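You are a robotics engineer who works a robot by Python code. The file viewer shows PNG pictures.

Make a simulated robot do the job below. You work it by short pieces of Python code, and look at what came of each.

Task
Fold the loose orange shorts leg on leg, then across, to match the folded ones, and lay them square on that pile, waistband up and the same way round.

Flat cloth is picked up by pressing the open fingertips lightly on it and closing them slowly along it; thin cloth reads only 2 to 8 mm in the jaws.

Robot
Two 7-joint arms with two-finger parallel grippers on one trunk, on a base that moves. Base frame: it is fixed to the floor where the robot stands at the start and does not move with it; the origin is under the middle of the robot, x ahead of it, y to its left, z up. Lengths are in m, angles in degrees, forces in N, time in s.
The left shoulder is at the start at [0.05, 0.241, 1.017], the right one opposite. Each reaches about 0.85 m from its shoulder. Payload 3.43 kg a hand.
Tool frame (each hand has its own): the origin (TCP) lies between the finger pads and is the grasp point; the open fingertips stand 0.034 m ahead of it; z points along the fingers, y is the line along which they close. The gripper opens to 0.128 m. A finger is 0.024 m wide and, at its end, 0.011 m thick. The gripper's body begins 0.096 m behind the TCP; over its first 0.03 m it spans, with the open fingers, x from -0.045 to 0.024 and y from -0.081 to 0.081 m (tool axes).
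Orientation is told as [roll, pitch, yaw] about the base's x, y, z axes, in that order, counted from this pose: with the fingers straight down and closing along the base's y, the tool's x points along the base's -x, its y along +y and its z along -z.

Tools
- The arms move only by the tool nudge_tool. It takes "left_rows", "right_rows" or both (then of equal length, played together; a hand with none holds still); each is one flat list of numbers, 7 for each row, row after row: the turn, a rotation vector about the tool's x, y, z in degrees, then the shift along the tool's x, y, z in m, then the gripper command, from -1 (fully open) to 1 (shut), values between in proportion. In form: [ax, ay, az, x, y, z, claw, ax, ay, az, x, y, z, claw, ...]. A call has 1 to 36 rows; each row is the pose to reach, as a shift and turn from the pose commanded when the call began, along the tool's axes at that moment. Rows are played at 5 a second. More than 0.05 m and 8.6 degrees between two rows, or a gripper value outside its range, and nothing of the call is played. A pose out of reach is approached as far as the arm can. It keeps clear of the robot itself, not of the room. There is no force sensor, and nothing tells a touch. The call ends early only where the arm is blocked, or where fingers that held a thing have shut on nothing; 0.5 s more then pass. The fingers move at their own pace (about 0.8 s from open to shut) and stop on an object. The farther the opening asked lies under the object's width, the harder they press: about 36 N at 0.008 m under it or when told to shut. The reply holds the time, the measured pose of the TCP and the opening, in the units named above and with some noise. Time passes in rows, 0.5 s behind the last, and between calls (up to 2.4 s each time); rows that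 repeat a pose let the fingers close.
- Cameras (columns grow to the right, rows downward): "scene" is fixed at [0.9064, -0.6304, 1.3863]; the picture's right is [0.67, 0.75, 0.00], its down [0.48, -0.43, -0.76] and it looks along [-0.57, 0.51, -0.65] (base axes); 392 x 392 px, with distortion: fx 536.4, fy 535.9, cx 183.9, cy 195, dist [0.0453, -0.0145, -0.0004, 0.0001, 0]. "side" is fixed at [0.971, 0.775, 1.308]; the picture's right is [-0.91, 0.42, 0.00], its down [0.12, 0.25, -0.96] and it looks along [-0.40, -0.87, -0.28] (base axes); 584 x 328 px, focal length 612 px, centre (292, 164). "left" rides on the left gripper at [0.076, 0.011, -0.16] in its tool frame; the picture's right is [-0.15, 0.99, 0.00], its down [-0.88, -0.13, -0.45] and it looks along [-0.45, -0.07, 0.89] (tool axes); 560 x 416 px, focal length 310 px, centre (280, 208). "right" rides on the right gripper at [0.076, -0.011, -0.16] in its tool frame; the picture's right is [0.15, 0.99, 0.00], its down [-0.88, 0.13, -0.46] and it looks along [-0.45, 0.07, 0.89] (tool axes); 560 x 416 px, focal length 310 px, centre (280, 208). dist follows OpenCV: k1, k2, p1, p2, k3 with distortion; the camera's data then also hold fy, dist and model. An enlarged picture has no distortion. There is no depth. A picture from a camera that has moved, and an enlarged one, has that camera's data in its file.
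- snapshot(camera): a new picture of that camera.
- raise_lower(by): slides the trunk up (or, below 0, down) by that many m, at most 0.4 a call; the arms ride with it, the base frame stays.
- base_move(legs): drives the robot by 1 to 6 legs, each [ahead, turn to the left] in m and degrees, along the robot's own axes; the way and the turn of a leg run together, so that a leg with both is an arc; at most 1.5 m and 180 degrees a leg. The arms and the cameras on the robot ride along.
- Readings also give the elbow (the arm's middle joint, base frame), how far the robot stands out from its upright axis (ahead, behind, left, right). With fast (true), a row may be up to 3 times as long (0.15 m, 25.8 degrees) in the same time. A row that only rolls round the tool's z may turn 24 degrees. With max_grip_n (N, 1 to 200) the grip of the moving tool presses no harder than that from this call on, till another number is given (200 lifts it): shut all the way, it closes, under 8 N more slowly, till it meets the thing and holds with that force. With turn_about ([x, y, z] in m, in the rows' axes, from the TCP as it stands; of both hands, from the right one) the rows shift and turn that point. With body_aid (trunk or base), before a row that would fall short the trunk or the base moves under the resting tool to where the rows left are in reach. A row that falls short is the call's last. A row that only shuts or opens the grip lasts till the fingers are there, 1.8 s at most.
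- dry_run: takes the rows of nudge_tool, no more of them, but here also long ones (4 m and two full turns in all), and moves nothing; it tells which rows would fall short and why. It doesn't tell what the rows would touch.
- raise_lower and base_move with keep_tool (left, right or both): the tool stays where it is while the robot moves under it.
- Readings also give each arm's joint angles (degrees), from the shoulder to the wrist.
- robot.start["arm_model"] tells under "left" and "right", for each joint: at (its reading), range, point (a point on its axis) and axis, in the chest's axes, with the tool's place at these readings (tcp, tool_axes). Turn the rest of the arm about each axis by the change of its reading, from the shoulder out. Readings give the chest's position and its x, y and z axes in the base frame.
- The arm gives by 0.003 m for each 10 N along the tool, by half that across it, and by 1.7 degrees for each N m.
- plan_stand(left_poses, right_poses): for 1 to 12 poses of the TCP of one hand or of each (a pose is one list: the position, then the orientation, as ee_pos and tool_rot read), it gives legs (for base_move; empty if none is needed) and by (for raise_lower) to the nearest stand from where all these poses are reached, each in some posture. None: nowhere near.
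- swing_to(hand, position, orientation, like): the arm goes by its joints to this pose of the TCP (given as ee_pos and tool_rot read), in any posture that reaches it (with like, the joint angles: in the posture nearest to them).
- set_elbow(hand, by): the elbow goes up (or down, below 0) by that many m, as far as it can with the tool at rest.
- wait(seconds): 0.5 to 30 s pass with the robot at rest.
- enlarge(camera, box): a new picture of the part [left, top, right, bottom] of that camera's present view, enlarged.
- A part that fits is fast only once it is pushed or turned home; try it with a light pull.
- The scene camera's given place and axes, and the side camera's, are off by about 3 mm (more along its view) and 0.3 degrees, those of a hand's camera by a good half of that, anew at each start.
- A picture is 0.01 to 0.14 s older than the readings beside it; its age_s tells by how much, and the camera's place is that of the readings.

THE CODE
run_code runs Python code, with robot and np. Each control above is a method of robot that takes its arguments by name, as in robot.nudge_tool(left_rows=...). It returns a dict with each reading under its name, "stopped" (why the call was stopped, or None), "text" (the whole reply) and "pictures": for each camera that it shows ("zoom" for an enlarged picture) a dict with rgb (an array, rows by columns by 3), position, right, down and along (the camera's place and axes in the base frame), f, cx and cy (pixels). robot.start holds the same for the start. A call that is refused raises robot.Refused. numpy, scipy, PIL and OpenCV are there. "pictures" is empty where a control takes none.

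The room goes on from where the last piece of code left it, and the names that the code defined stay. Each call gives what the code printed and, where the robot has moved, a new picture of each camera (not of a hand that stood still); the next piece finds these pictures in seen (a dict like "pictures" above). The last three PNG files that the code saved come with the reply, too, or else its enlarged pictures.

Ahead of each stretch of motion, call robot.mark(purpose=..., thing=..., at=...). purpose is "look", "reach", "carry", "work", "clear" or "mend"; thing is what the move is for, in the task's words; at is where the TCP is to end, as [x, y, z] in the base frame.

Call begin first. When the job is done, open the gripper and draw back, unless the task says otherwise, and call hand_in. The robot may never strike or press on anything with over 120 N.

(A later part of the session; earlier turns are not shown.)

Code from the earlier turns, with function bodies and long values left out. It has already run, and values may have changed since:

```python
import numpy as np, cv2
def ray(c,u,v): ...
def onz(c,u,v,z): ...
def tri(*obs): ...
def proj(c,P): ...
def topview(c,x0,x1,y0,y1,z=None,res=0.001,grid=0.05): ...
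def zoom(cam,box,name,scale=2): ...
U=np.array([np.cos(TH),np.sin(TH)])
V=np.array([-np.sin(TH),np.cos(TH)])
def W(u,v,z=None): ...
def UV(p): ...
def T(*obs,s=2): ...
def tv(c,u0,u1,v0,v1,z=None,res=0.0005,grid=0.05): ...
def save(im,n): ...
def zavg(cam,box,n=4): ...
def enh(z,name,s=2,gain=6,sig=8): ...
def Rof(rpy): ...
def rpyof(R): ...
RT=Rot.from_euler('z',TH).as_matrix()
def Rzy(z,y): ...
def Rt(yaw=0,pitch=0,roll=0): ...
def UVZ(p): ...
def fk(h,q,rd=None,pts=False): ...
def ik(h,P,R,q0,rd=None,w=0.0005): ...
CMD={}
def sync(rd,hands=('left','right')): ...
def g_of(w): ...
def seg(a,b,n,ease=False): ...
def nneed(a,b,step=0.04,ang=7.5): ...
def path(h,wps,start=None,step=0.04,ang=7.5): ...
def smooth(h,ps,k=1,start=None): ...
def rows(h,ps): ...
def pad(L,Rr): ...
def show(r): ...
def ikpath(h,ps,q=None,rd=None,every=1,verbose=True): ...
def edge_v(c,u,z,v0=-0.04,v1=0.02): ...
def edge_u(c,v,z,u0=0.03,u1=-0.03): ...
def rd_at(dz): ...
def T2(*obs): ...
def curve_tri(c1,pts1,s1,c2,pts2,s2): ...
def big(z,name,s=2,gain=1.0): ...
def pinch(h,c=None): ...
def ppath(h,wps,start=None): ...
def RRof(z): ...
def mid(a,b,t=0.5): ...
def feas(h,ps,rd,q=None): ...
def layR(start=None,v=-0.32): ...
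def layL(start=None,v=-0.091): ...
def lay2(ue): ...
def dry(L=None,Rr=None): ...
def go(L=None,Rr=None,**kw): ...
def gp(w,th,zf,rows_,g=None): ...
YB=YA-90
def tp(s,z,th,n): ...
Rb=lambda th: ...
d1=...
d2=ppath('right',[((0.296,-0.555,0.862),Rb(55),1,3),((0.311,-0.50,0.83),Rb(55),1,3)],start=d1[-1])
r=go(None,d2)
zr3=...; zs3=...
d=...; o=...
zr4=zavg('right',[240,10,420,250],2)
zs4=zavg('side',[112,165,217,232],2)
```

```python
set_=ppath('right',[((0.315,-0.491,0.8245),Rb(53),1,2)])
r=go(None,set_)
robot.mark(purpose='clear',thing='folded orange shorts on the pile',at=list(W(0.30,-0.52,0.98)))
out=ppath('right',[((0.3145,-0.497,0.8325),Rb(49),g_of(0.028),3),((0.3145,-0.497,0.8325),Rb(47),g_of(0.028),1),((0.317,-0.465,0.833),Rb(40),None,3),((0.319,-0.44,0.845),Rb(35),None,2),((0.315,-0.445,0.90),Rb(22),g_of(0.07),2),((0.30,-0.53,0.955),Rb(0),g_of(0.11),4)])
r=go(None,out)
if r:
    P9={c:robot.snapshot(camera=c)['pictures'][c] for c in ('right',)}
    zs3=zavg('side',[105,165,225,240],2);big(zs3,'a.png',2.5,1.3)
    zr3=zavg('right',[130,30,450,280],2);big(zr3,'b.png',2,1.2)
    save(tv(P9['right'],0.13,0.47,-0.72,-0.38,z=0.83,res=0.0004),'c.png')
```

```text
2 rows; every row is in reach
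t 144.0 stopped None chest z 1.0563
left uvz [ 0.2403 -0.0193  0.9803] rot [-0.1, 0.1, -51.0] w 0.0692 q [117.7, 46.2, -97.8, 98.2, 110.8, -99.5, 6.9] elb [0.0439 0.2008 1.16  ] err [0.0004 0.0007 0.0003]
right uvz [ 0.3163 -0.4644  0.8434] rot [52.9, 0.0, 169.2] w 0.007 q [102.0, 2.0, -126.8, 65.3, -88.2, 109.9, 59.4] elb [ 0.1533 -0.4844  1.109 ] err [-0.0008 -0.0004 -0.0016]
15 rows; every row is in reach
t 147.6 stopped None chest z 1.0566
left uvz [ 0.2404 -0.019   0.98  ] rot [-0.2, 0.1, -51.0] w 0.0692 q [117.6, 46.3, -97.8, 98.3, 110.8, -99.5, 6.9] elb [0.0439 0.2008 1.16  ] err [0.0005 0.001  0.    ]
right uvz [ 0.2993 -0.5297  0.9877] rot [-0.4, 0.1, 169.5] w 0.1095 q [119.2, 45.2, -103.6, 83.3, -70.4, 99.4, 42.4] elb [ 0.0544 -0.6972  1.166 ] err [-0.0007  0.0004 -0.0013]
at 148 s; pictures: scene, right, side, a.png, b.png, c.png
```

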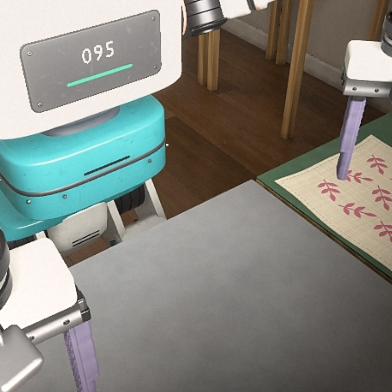

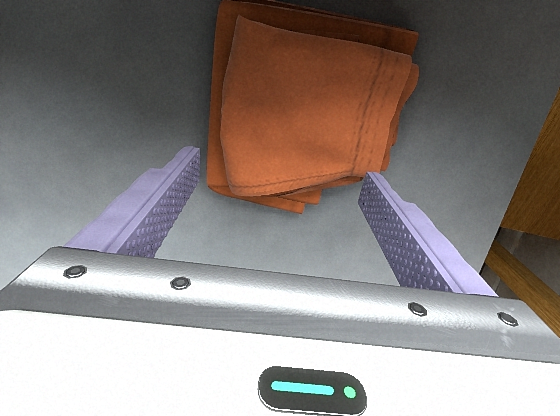

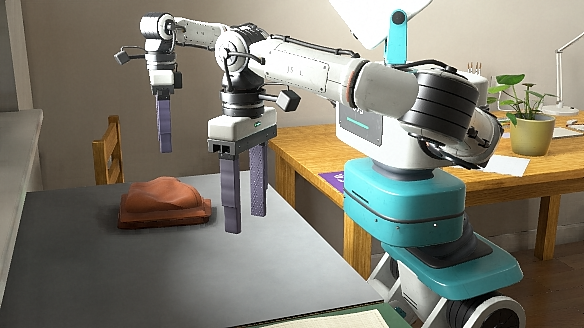

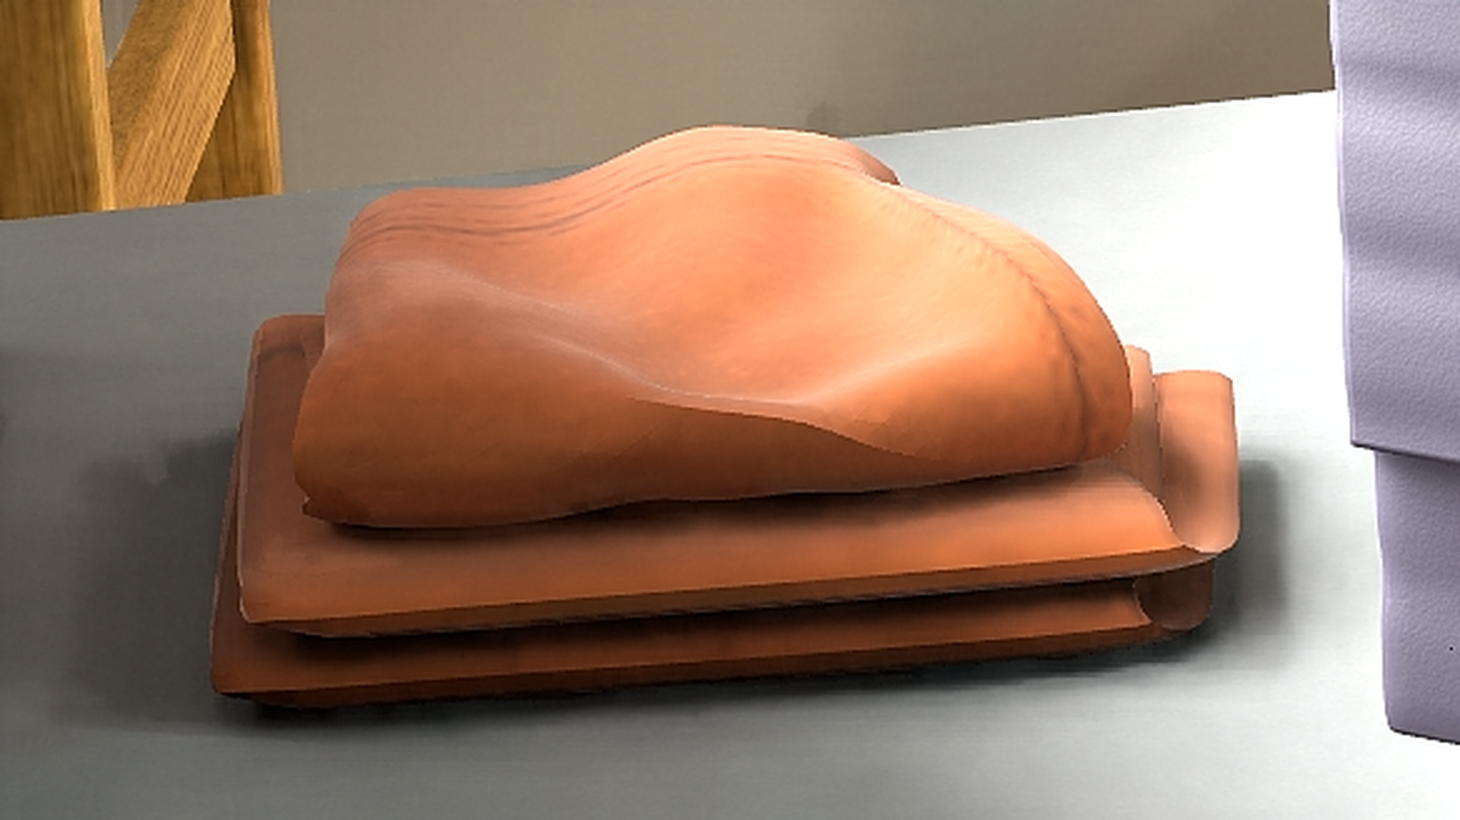

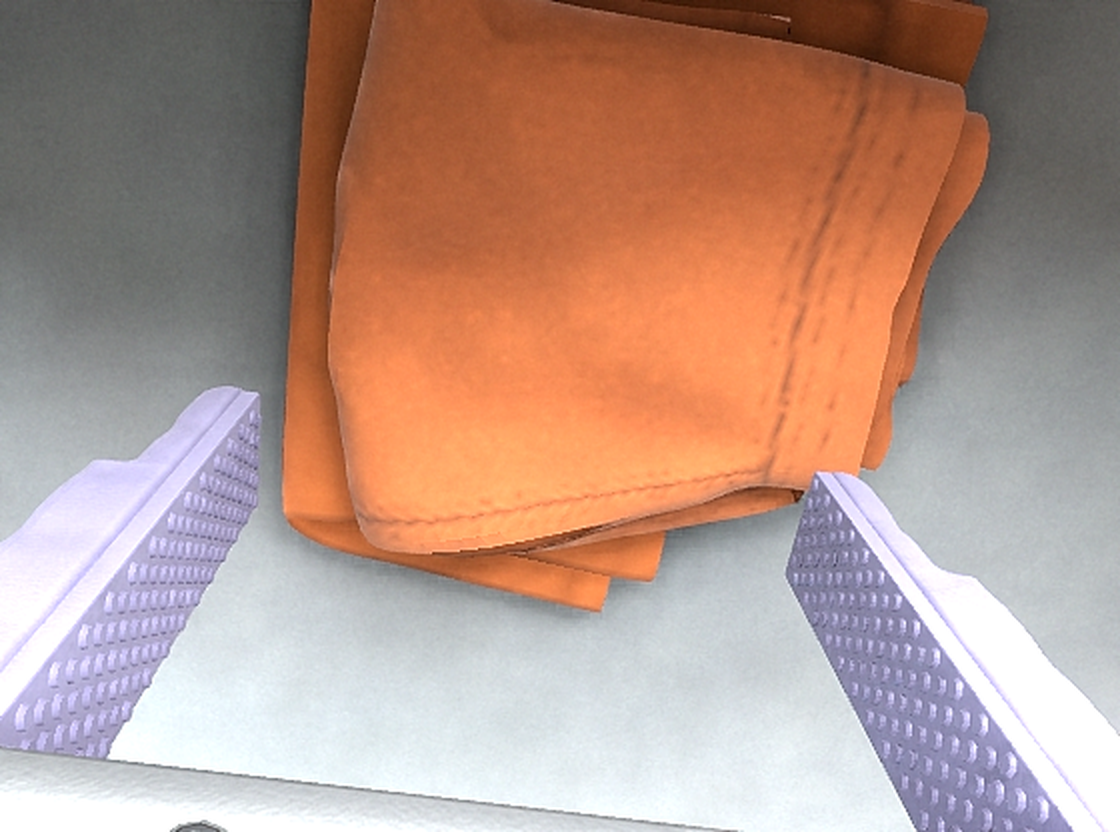

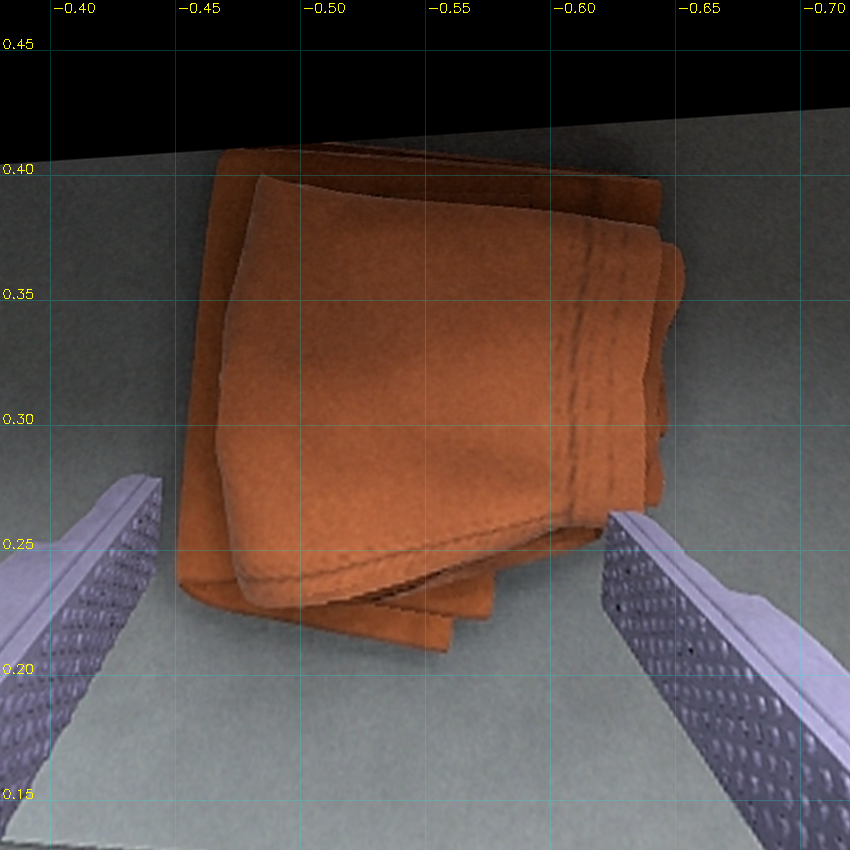

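```python
robot.mark(purpose='mend',thing='outer hem corners of the folded shorts on the pile',at=list(W(0.18,-0.655,0.88)))
Rp=Rt(90+32,0,-52)
print(RT.T@Rp)
Rr=smooth('right',ppath('right',[((0.235,-0.60,0.925),mid(CMD['right'][1],Rp),g_of(0.09),6),((0.205,-0.645,0.86),Rp,g_of(0.07),6)]))
ikpath('right',Rr)
r=go(None,Rr)
if r:
    zr3=zavg('right',[140,40,460,280],2);big(zr3,'b.png',2,1.1)
```

```text
[[ 0.5299 -0.5221  0.6683]
 [-0.848  -0.3263  0.4176]
 [ 0.     -0.788  -0.6157]]
right 11 [ 118.  121. -113.  124.  -75.   53.   57.] 0.0 0.0 elbow [-0.2725 -0.7696  0.9813]
12 rows; every row is in reach
t 150.4 stopped None chest z 1.0572
left uvz [ 0.2404 -0.0191  0.9801] rot [-0.2, 0.1, -51.0] w 0.0692 q [117.6, 46.3, -97.8, 98.3, 110.8, -99.4, 7.0] elb [0.0438 0.2018 1.161 ] err [0.0005 0.0009 0.0001]
right uvz [ 0.1812 -0.6587  0.8782] rot [-52.3, 0.1, 115.6] w 0.0705 q [116.8, 121.3, -113.0, 124.9, -75.2, 51.4, 56.9] elb [-0.2759 -0.7687  0.985 ] err [-0.001   0.0006 -0.0027]
at 150 s; pictures: scene, right, side, b.png
```

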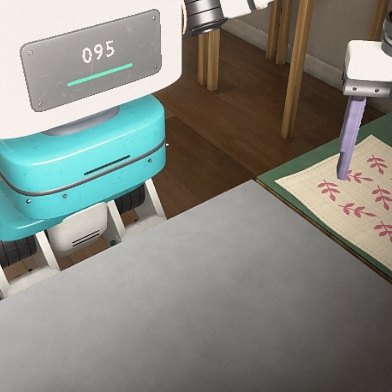

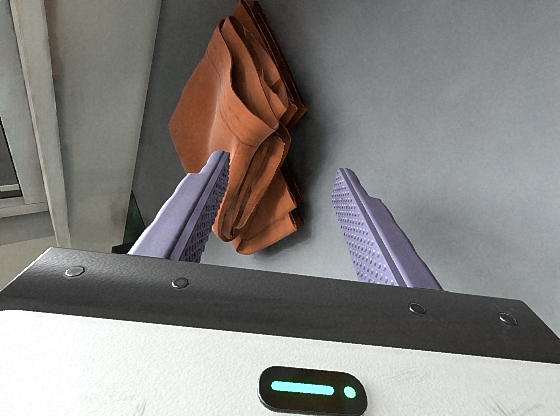

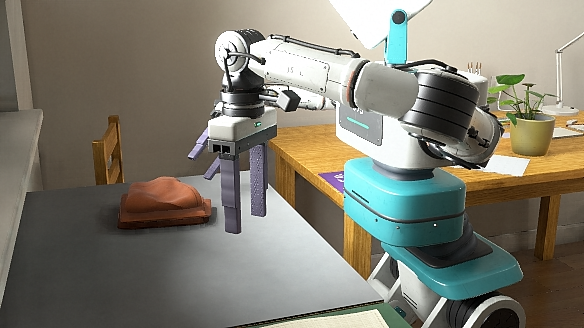

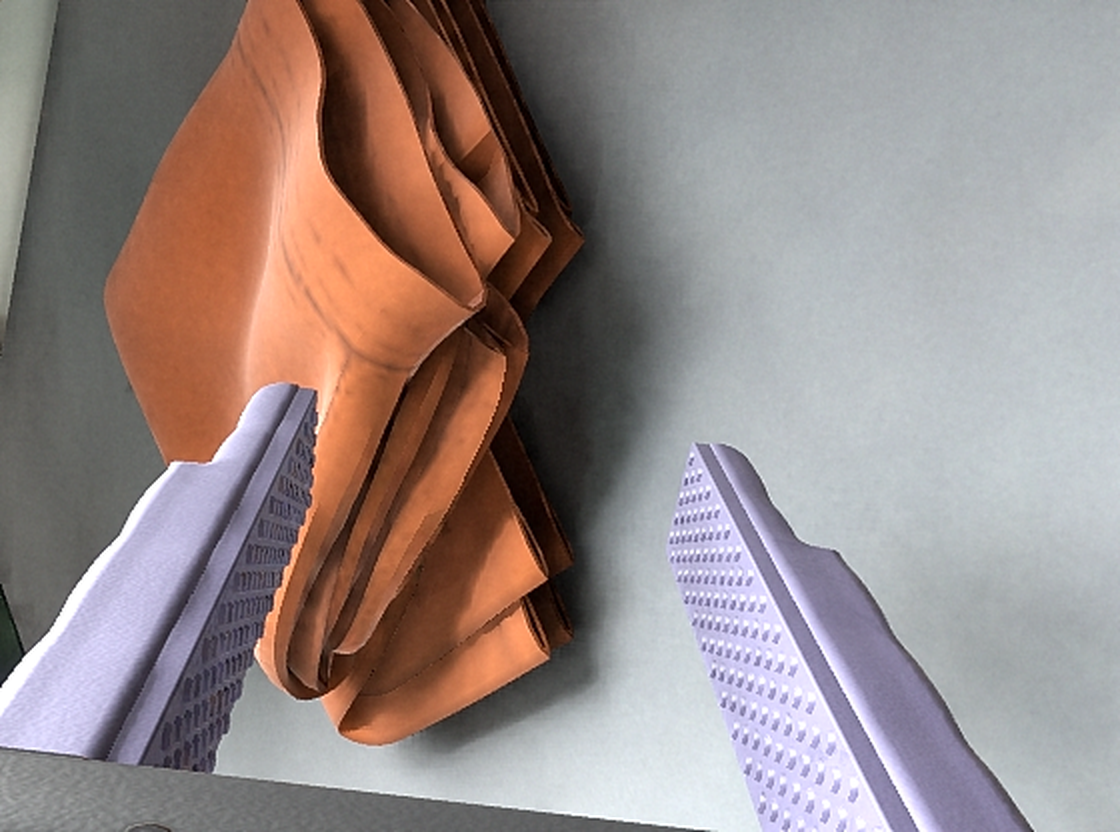

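```python
zr4=zavg('right',[200,70,340,260],3)
im=np.clip(zr4['rgb']*1.25,0,255).astype(np.uint8)
im=cv2.resize(im,None,fx=3,fy=3,interpolation=cv2.INTER_CUBIC)
for x in range(0,im.shape[1],150): cv2.putText(im,str(x),(x,15),0,0.5,(255,255,0),1)
for y in range(0,im.shape[0],150): cv2.putText(im,str(y),(0,y+5),0,0.5,(255,255,0),1)
save(im,'a.png')
zr5=zavg('right',[150,0,350,270],3)
im=np.clip(zr5['rgb']*1.3,0,255).astype(np.uint8)
im=cv2.resize(np.ascontiguousarray(np.rot90(im,-1)),None,fx=2.6,fy=2.6,interpolation=cv2.INTER_CUBIC);save(im[200:1250],'b.png')
```

```text
at 150 s; pictures: a.png, b.png
```

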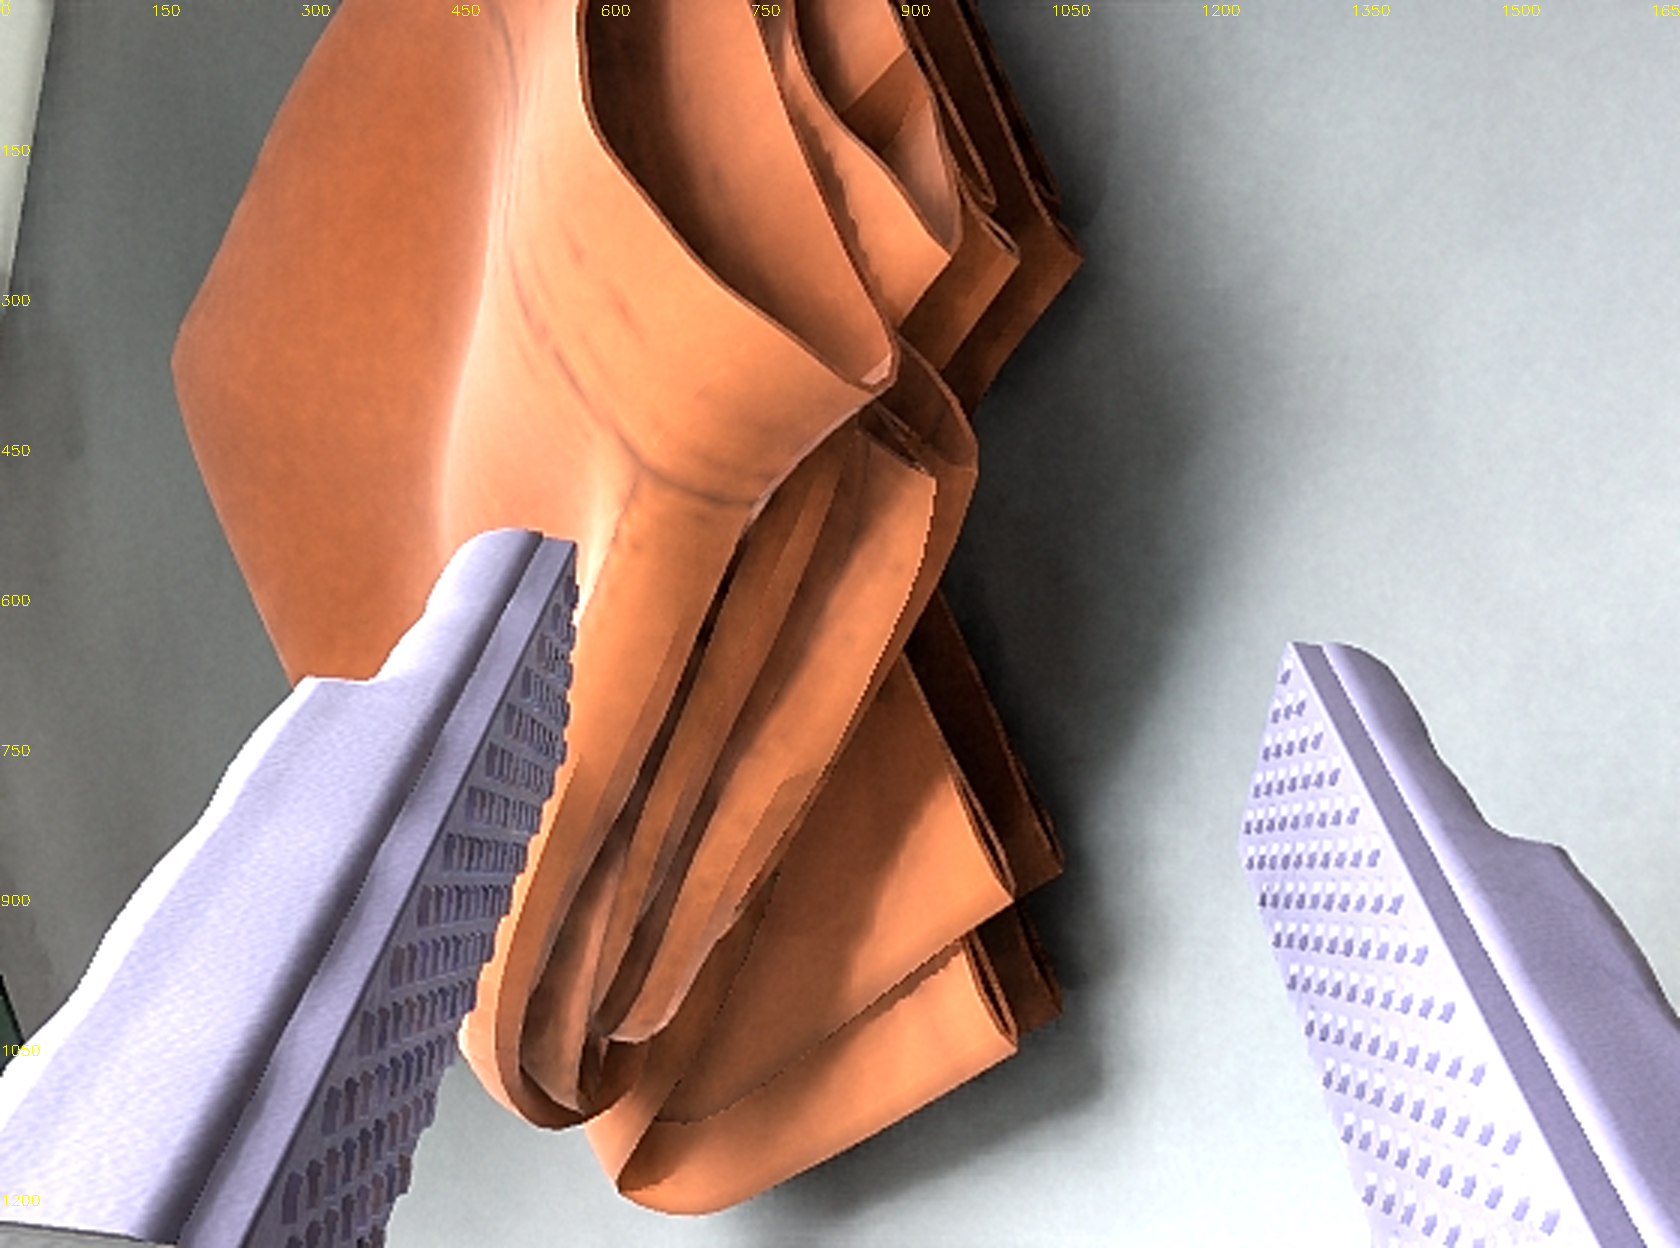

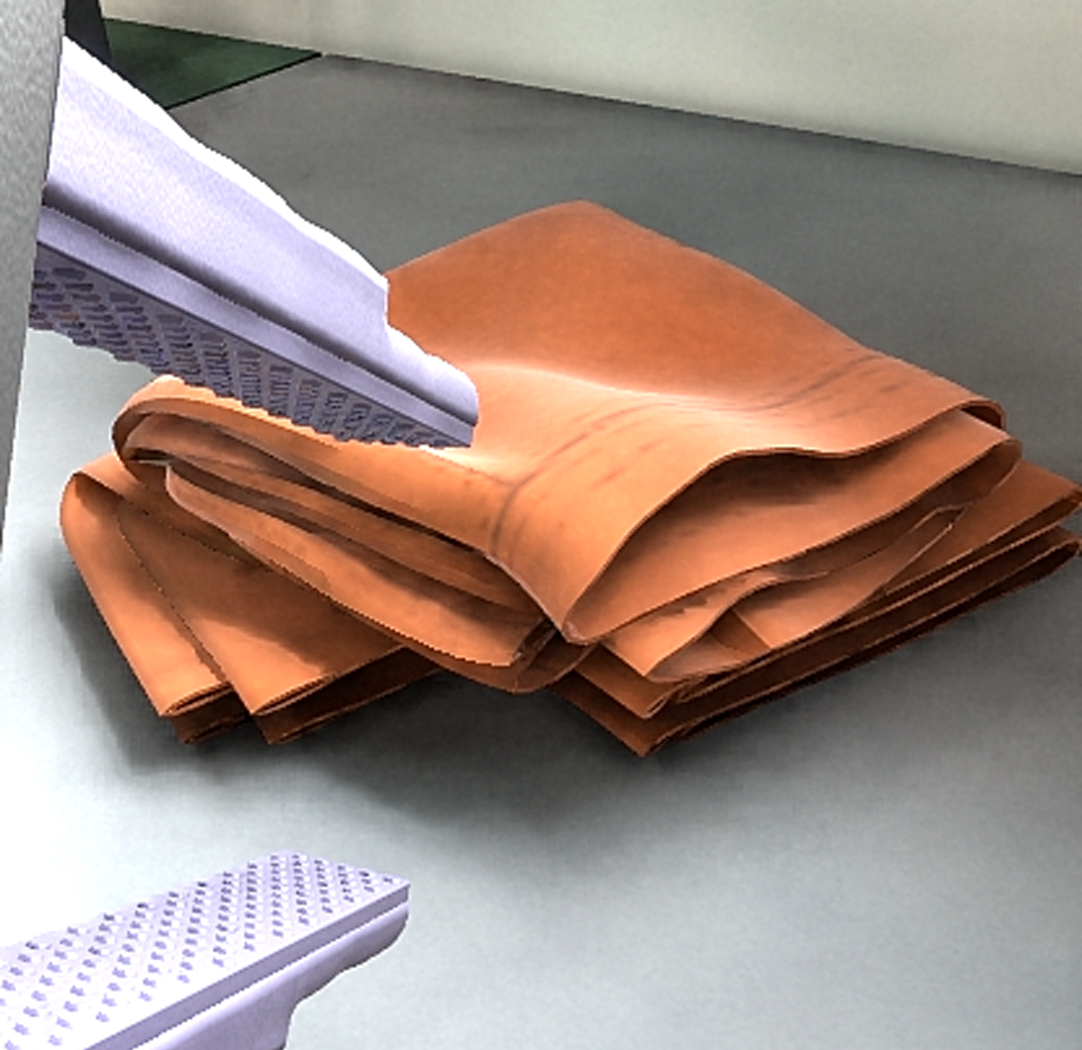

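```python
c9=P9['right']
im=cv2.resize(c9['rgb'][150:230,280:400],None,fx=9,fy=9,interpolation=cv2.INTER_CUBIC);save(im,'a.png')
print('upper leg corner',T2((zr4,935,480,3),(c9,362.5,180.5,1)))
print('lower leg corner',T2((zr4,976,465,3),(c9,362.5,180.5,1)))
edge=[(280,195),(300,193.5),(320,190),(340,186),(362,181)]
curve_tri(zr4,[(925,560),(890,670),(830,780)],3,c9,edge,1)
edge2=[(280,194),(300,188),(320,183),(340,178),(355,176),(380,173)]
curve_tri(zr4,[(840,480),(800,570),(740,700),(760,500),(870,395)],3,c9,edge2,1)
print('pile upper hem',T2((zr4,1013,897,3),(c9,319,204,1)),'pile lower hem',T2((zr4,1016,1048,3),(c9,303,213,1)))
print('pile waist outer',UVZ(onz(zr4,1018/3,260/3,0.806)))
for z in (0.80,0.81,0.82,0.83): print(z,UVZ(onz(zr4,935/3,480/3,z)),UVZ(onz(zr4,976/3,465/3,z)),UVZ(onz(c9,362.5,180.5,z)))
```

```text
upper leg corner (array([ 0.2494, -0.6251,  0.8168]), [0.0003, 0.0003])
lower leg corner (array([ 0.2483, -0.6273,  0.8119]), [0.0007, 0.0007])
(925, 560) [ 0.2446 -0.6143  0.8149] [0.0, 0.0] 352 183
(890, 670) [ 0.239  -0.5976  0.8146] [0.0, 0.0] 337 187
(830, 780) [ 0.2345 -0.5783  0.8172] [0.0, 0.0] 320 190
(840, 480) [ 0.2571 -0.6161  0.8231] [0.0001, 0.0001] 357 176
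(800, 570) [ 0.2542 -0.6013  0.8237] [0.0001, 0.0001] 343 178
(740, 700) [ 0.2485 -0.58    0.8265] [0.0001, 0.0001] 324 182
(760, 500) [ 0.2595 -0.6101  0.8317] [0.0, 0.0] 353 176
(870, 395) [ 0.2599 -0.6288  0.8235] [0.0001, 0.0001] 369 174
pile upper hem (array([ 0.2087, -0.5823,  0.8008]), [0.0, 0.0]) pile lower hem (array([ 0.1931, -0.5641,  0.7979]), [0.0001, 0.0001])
pile waist outer [ 0.266 -0.646  0.806]
0.8 [ 0.2621 -0.6088  0.8   ] [ 0.2577 -0.6169  0.8   ] [ 0.2432 -0.6304  0.8   ]
0.81 [ 0.2544 -0.6184  0.81  ] [ 0.2502 -0.626   0.81  ] [ 0.247  -0.6274  0.81  ]
0.82 [ 0.2466 -0.6279  0.82  ] [ 0.2427 -0.6352  0.82  ] [ 0.2508 -0.6244  0.82  ]
0.83 [ 0.2389 -0.6375  0.83  ] [ 0.2352 -0.6443  0.83  ] [ 0.2546 -0.6214  0.83  ]
at 150 s; pictures: a.png
```

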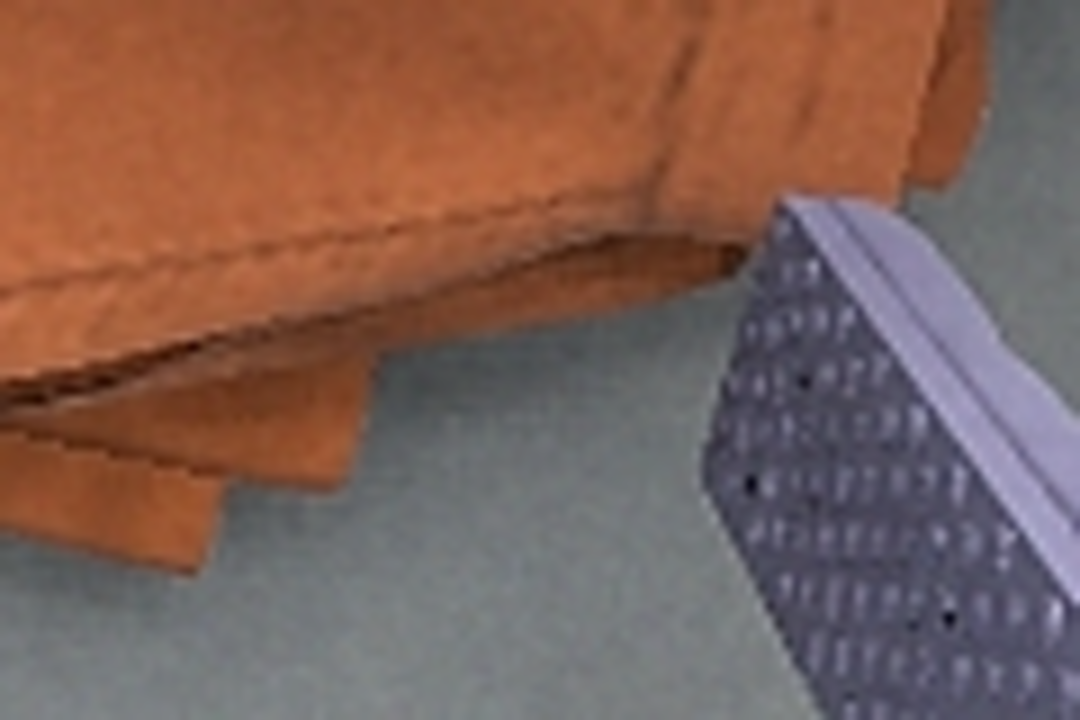

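```python
az=24;th=62;n_=np.array([np.cos(np.radians(az)),np.sin(np.radians(az))]);e_=np.array([0.2445,-0.613])
Rq=Rt(90+az,0,-th)
def up(dep,z,w,rows_,g=None):
    c=e_+n_*(dep-w/2*np.cos(np.radians(th)))
    return ((c[0],c[1],z-w/2*np.sin(np.radians(th))),Rq,g_of(w) if g is None else g,rows_)
robot.mark(purpose='mend',thing='outer hem corners of the folded shorts on the pile',at=list(W(0.23,-0.62,0.83)))
Rr=ppath('right',[up(-0.012,0.83,0.028,4),up(0.006,0.8235,0.028,2),up(0.013,0.819,0.021,2),up(0.018,0.8165,0.006,3,1.0),up(0.018,0.8165,0.006,1,1.0)])
ikpath('right',Rr)
r=go(None,Rr)
if r:
    zr5=zavg('right',[190,40,390,270],2)
    im=np.clip(zr5['rgb']*1.3,0,255).astype(np.uint8)
    save(cv2.resize(np.ascontiguousarray(np.rot90(im,-1)),None,fx=2.4,fy=2.4,interpolation=cv2.INTER_CUBIC)[150:1200],'b.png')
```

```text
right 11 [ 122.  116. -137.  127.  -99.   23.   75.] 0.0 0.0 elbow [-0.2464 -0.7792  0.9799]
12 rows; every row is in reach
t 152.9 stopped None chest z 1.0568
left uvz [ 0.2404 -0.0193  0.9803] rot [-0.1, 0.1, -51.0] w 0.0692 q [117.6, 46.2, -97.8, 98.3, 110.8, -99.5, 7.0] elb [0.0439 0.2008 1.16  ] err [0.0005 0.0007 0.0003]
right uvz [ 0.2314 -0.6185  0.8276] rot [-62.1, -0.2, 107.8] w 0.0 q [110.3, 111.5, -130.8, 126.8, -98.1, 15.7, 77.9] elb [-0.2386 -0.7878  1.01  ] err [-0.0008  0.     -0.0022]
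at 153 s; pictures: scene, right, side, b.png
```

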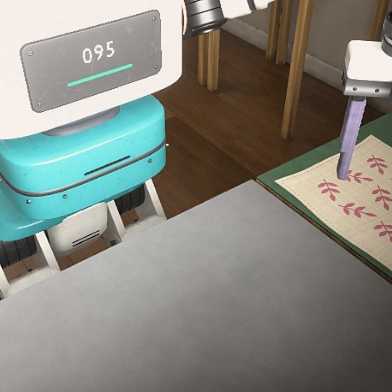

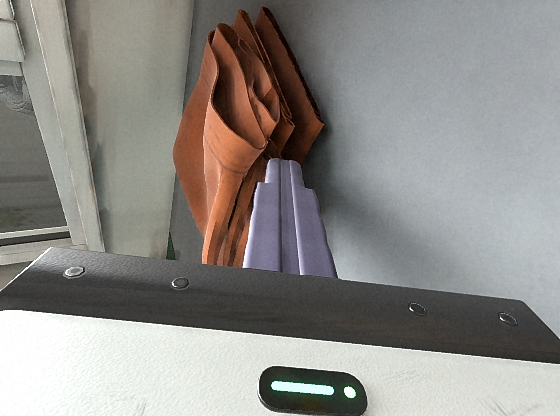

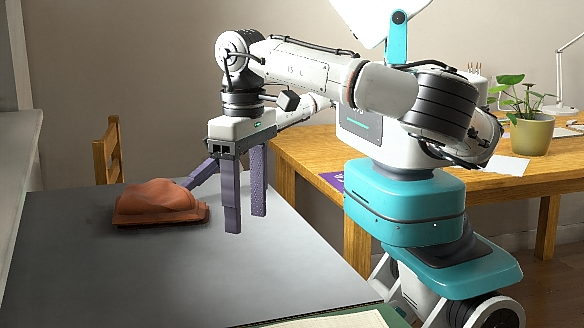

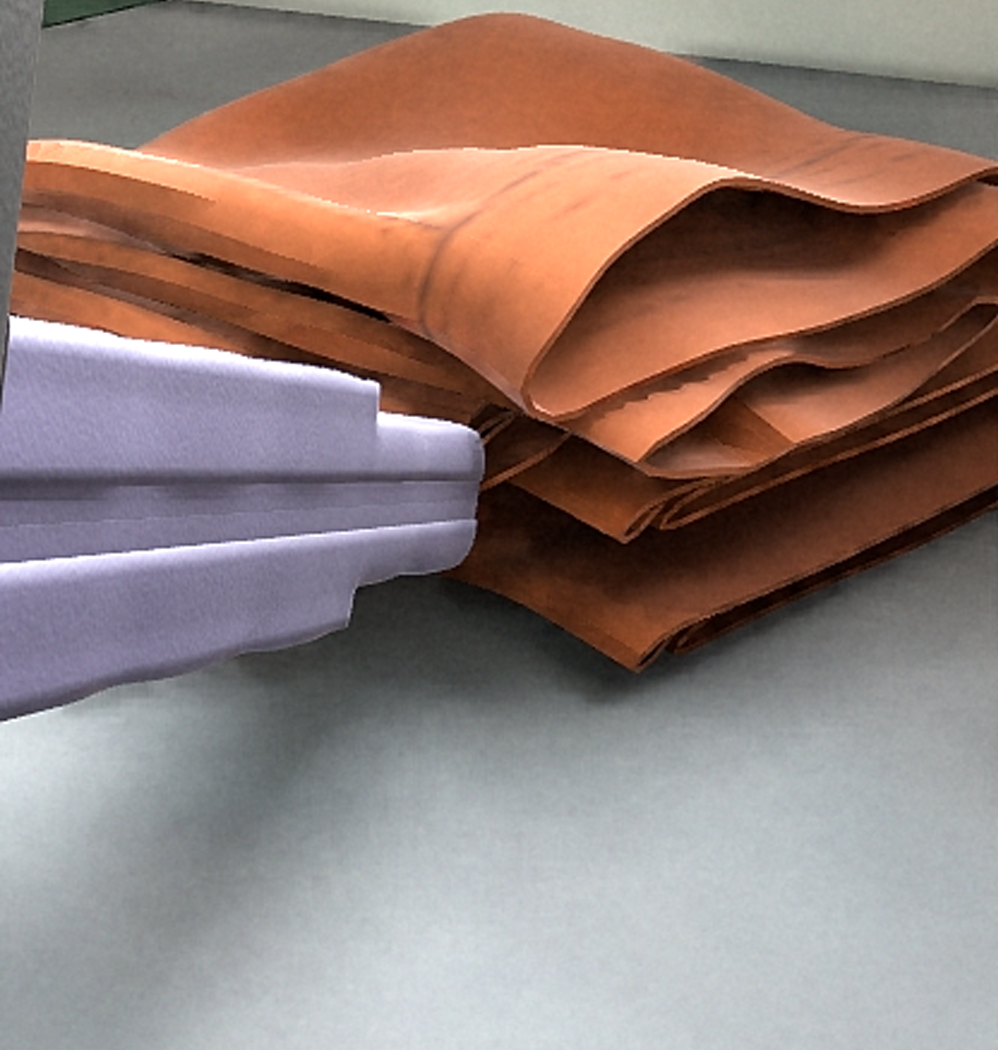

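```python
zs5=zavg('side',[105,165,225,240],3);big(zs5,'a.png',2.5,1.3)
zr6=zavg('right',[160,0,380,280],2);big(zr6,'b.png',2.5,1.3)
```

```text
at 153 s; pictures: a.png, b.png
```

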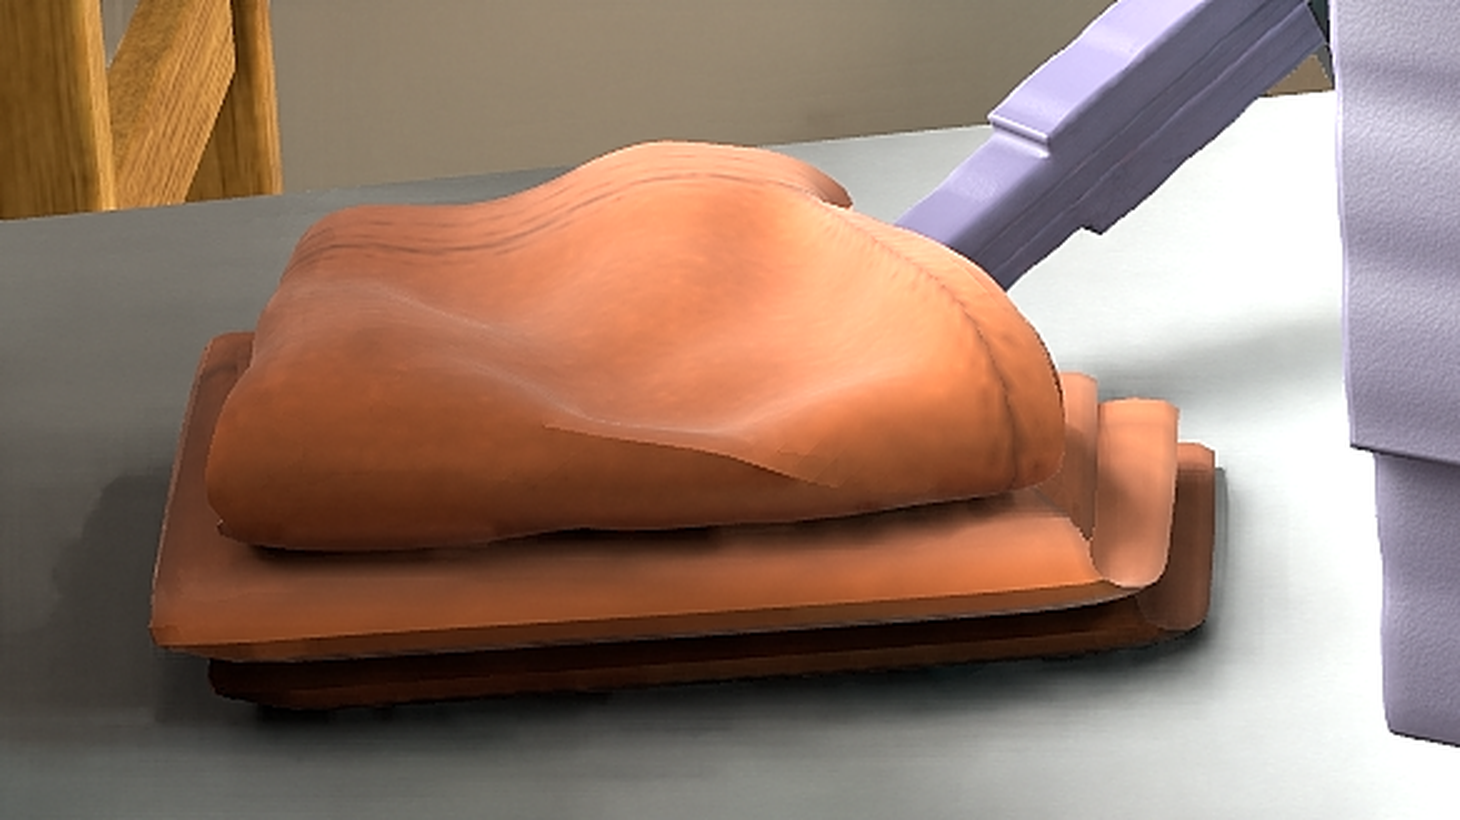

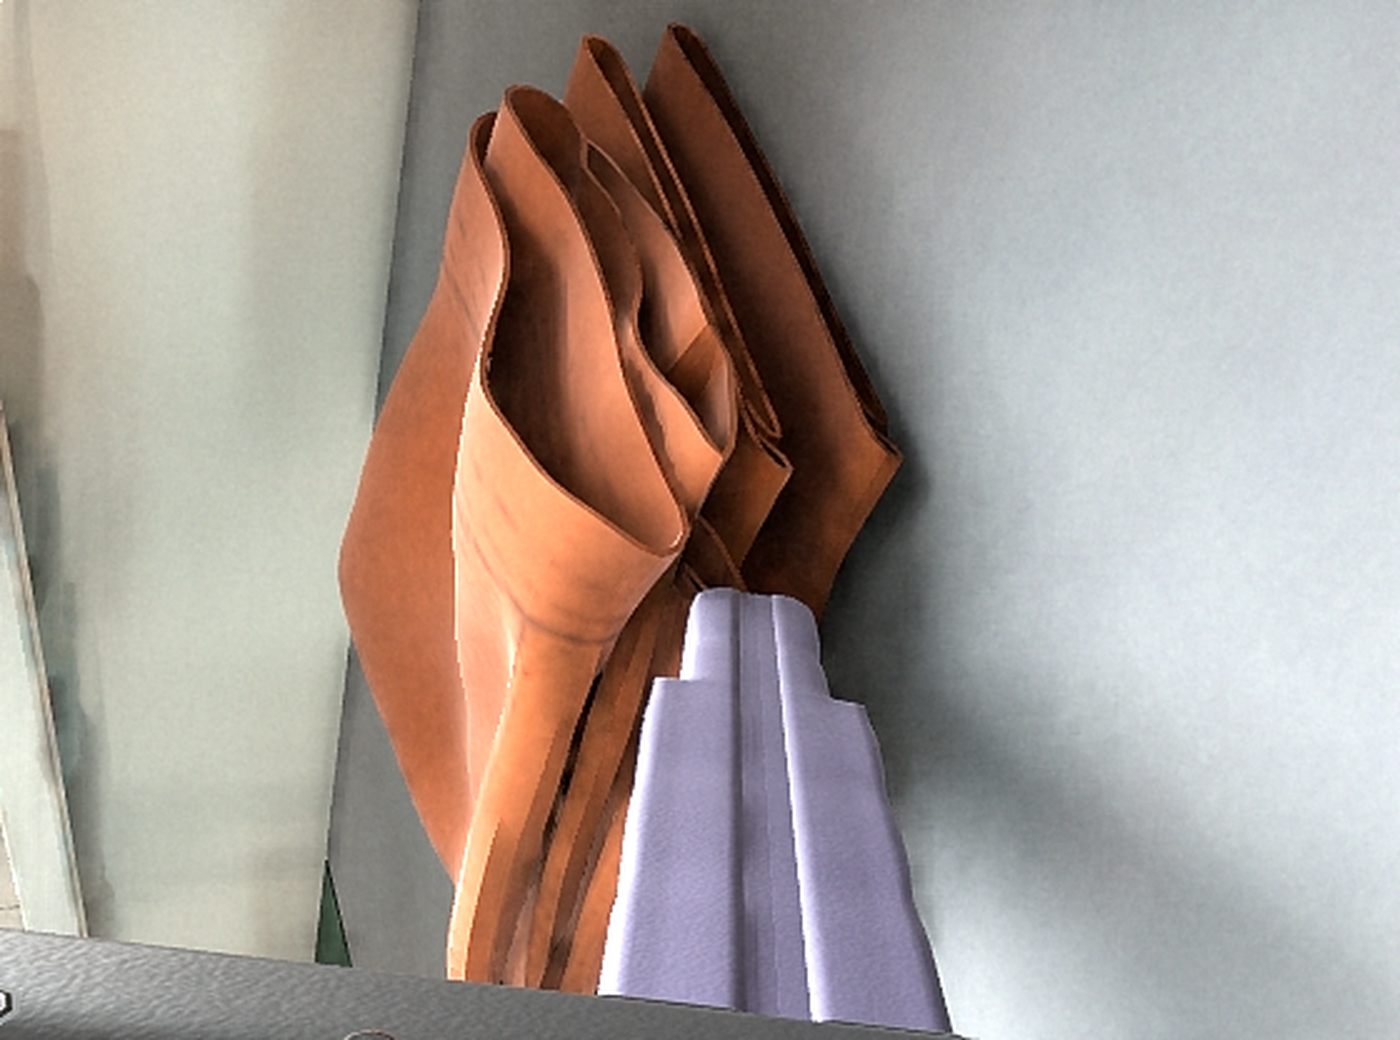

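```python
for nm,a,b,z in [('fold inner',(245,612),(152,630),0.803),('waist inner',(262,320),(213,338),0.807),('lower hem',(1228,375),(1173,403),0.799),('upper hem',(1145,350),(1090,377),0.802),('fold outer',(1205,552),(1130,586),0.803)]:
    A=UVZ(onz(zs5,a[0]/2.5,a[1]/2.5,z));B=UVZ(onz(zs5,b[0]/2.5,b[1]/2.5,z));print(nm,A,B,B-A)
print('waist outer top piece',UVZ(onz(zr6,792/2.5,467/2.5,0.806)),'before',UVZ(onz(zr4,1018/3,260/3,0.806)))
print('bottom piece',T2((zr6,902,456,2.5),(zr4,1082,258,3)))
print('waist inner top piece',UVZ(onz(zr6,590/2.5,40/2.5,0.805)),'bottom',UVZ(onz(zr6,673/2.5,27/2.5,0.791)))
print('hump',T2((zs5,680,143,2.5),(zr6,478,380,2.5)))
```

```text
fold inner [ 0.413 -0.482  0.803] [ 0.4316 -0.4777  0.803 ] [0.0186 0.0042 0.    ]
waist inner [ 0.3975 -0.6589  0.807 ] [ 0.409  -0.6494  0.807 ] [0.0115 0.0094 0.    ]
lower hem [ 0.1905 -0.5725  0.799 ] [ 0.206  -0.5578  0.799 ] [0.0155 0.0147 0.    ]
upper hem [ 0.2067 -0.5872  0.802 ] [ 0.222  -0.5728  0.802 ] [0.0153 0.0144 0.    ]
fold outer [ 0.2196 -0.4526  0.803 ] [ 0.2382 -0.4381  0.803 ] [0.0186 0.0144 0.    ]
waist outer top piece [ 0.2744 -0.6371  0.806 ] before [ 0.266 -0.646  0.806]
bottom piece (array([ 0.2738, -0.6399,  0.7851]), [0.0007, 0.0007])
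waist inner top piece [ 0.4017 -0.6506  0.805 ] bottom [ 0.3929 -0.6596  0.791 ]
hump (array([ 0.3045, -0.6291,  0.8502]), [0.0012, 0.0012])
at 153 s; pictures: none, as the robot has not moved
```

```python
az=18;n_=np.array([np.cos(np.radians(az)),np.sin(np.radians(az))]);e_=np.array([0.254,-0.593])
def up(dep,z,w,th,rows_,g=None,side=0.0):
    c=e_+n_*(dep-w/2*np.cos(np.radians(th)))+side*np.array([-n_[1],n_[0]])
    return ((c[0],c[1],z-w/2*np.sin(np.radians(th))),Rt(90+az,0,-th),g_of(w) if g is None else g,rows_)
robot.mark(purpose='mend',thing='outer hem corners of the folded shorts on the pile',at=list(W(0.24,-0.6,0.875)))
Rr=ppath('right',[((0.243,-0.614,0.826),Rt(90+23,0,-57),g_of(0.01),1),up(-0.004,0.85,0.03,8,7)])
r=go(None,Rr)
if r:
    zr7=zavg('right',[170,60,430,280],3);big(zr7,'a.png',2.5,1.2)
```

```text
8 rows; every row is in reach
t 155.0 stopped None chest z 1.057
left uvz [ 0.2403 -0.0193  0.9802] rot [-0.1, 0.1, -51.0] w 0.0692 q [117.6, 46.2, -97.9, 98.3, 110.8, -99.4, 7.0] elb [0.0439 0.2008 1.161 ] err [0.0004 0.0007 0.0002]
right uvz [ 0.2306 -0.5997  0.8796] rot [-7.8, -0.1, 101.9] w 0.0297 q [115.8, 72.4, -109.6, 111.6, -83.7, 84.7, 110.8] elb [-0.0461 -0.7823  1.1   ] err [-0.0009  0.0007 -0.002 ]
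at 155 s; pictures: scene, right, side, a.png
```

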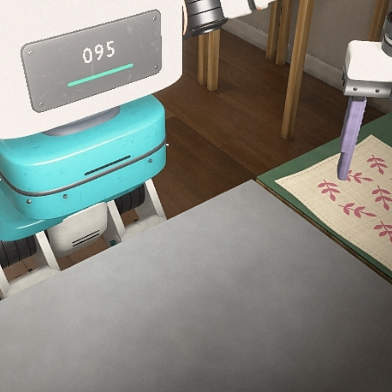

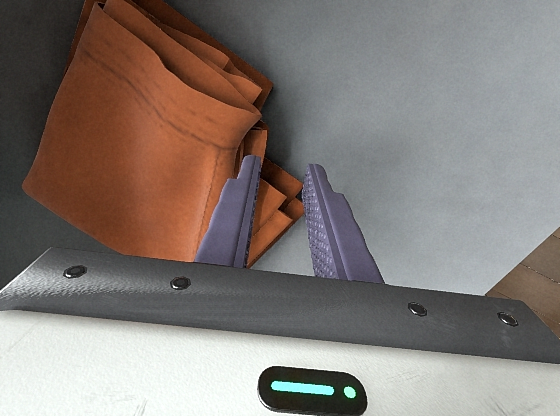

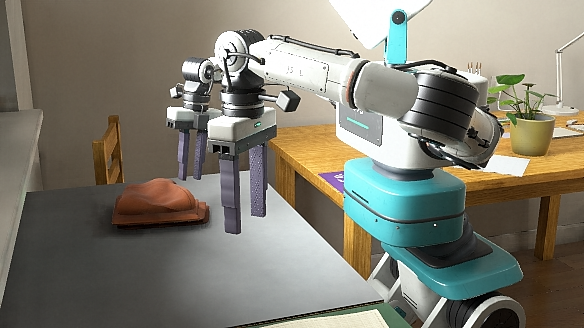

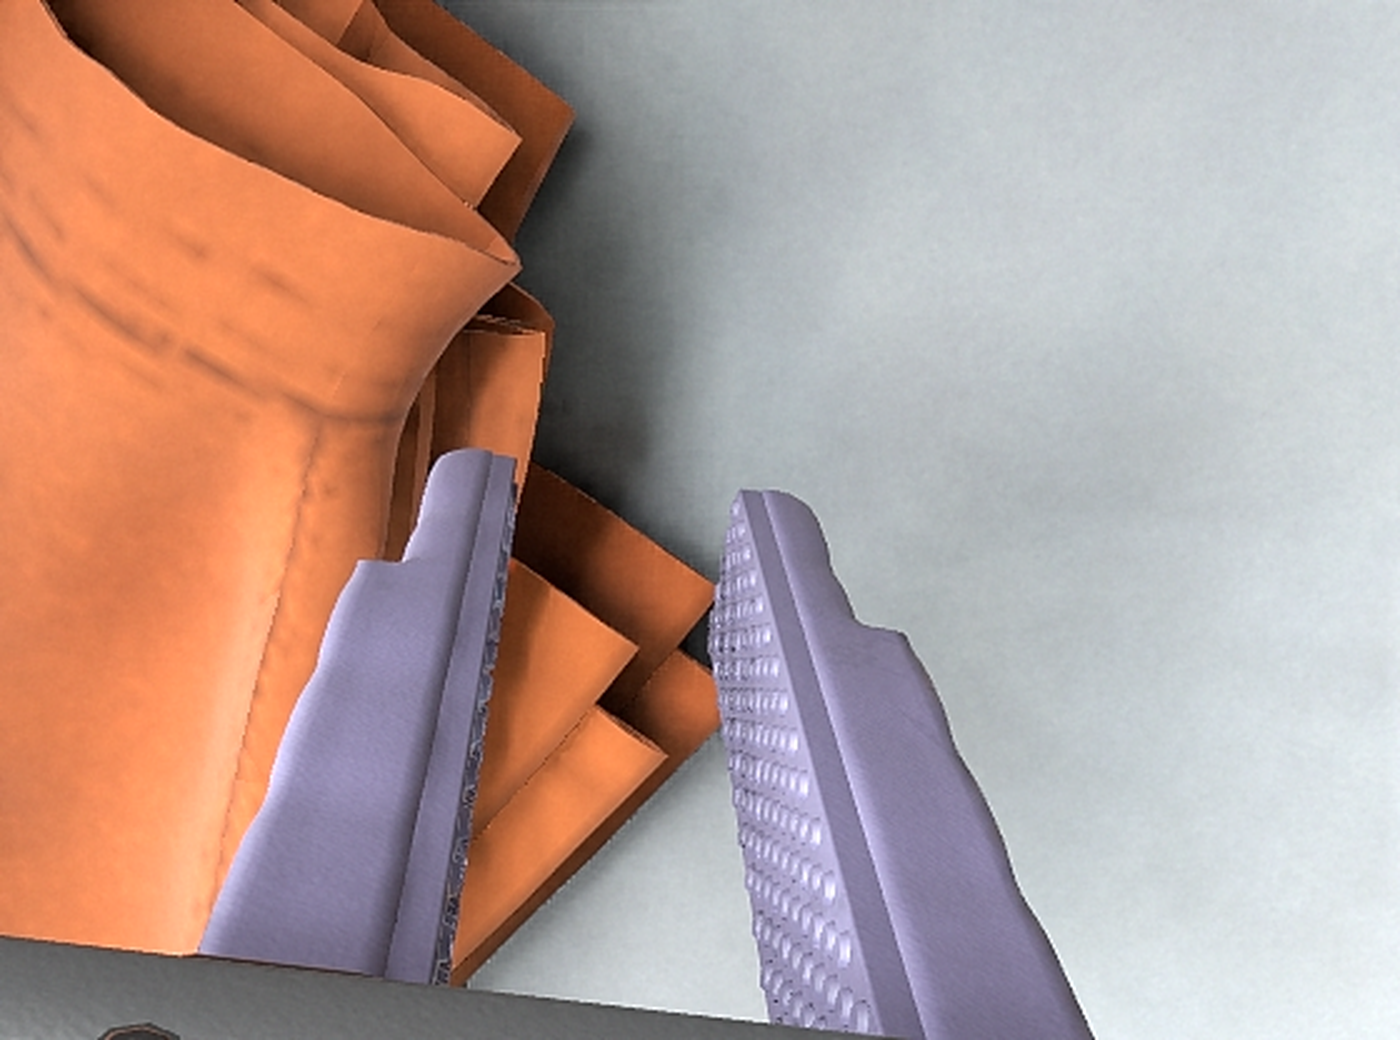

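```python
z1=zavg('scene',[100,100,300,300],3)
r=robot.snapshot(camera='scene'); print(r['text'][:1500])
```

```text
taken
at 155 s; pictures: 300_zoom.png, 301_zoom.png, 302_zoom.png
```

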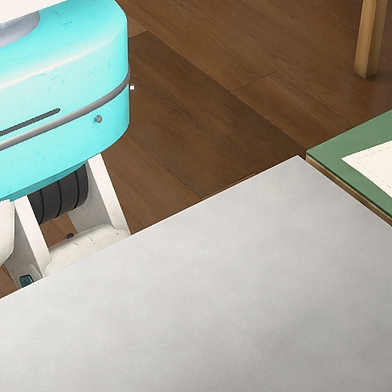

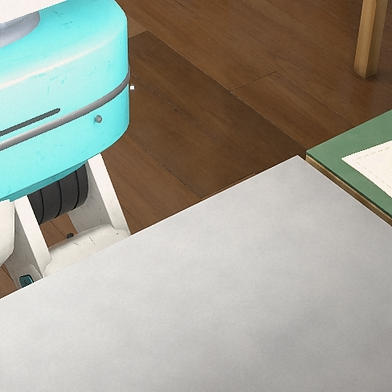

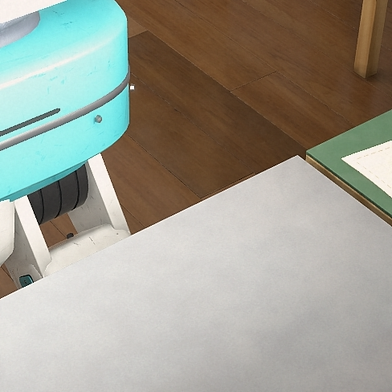

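```python
zs=zavg('side',[105,165,225,240],4); big(zs,'a.png',2.5)
zr=zavg('right',[0,0,560,416],3); big(zr,'b.png',2)
zc=zavg('scene',[0,0,392,392],3); big(zc,'c.png',2)
print(zr['rgb'].shape, e_, n_, az)
```

```text
(416, 560, 3) [ 0.254 -0.593] [0.9511 0.309 ] 18
at 155 s; pictures: a.png, b.png, c.png
```

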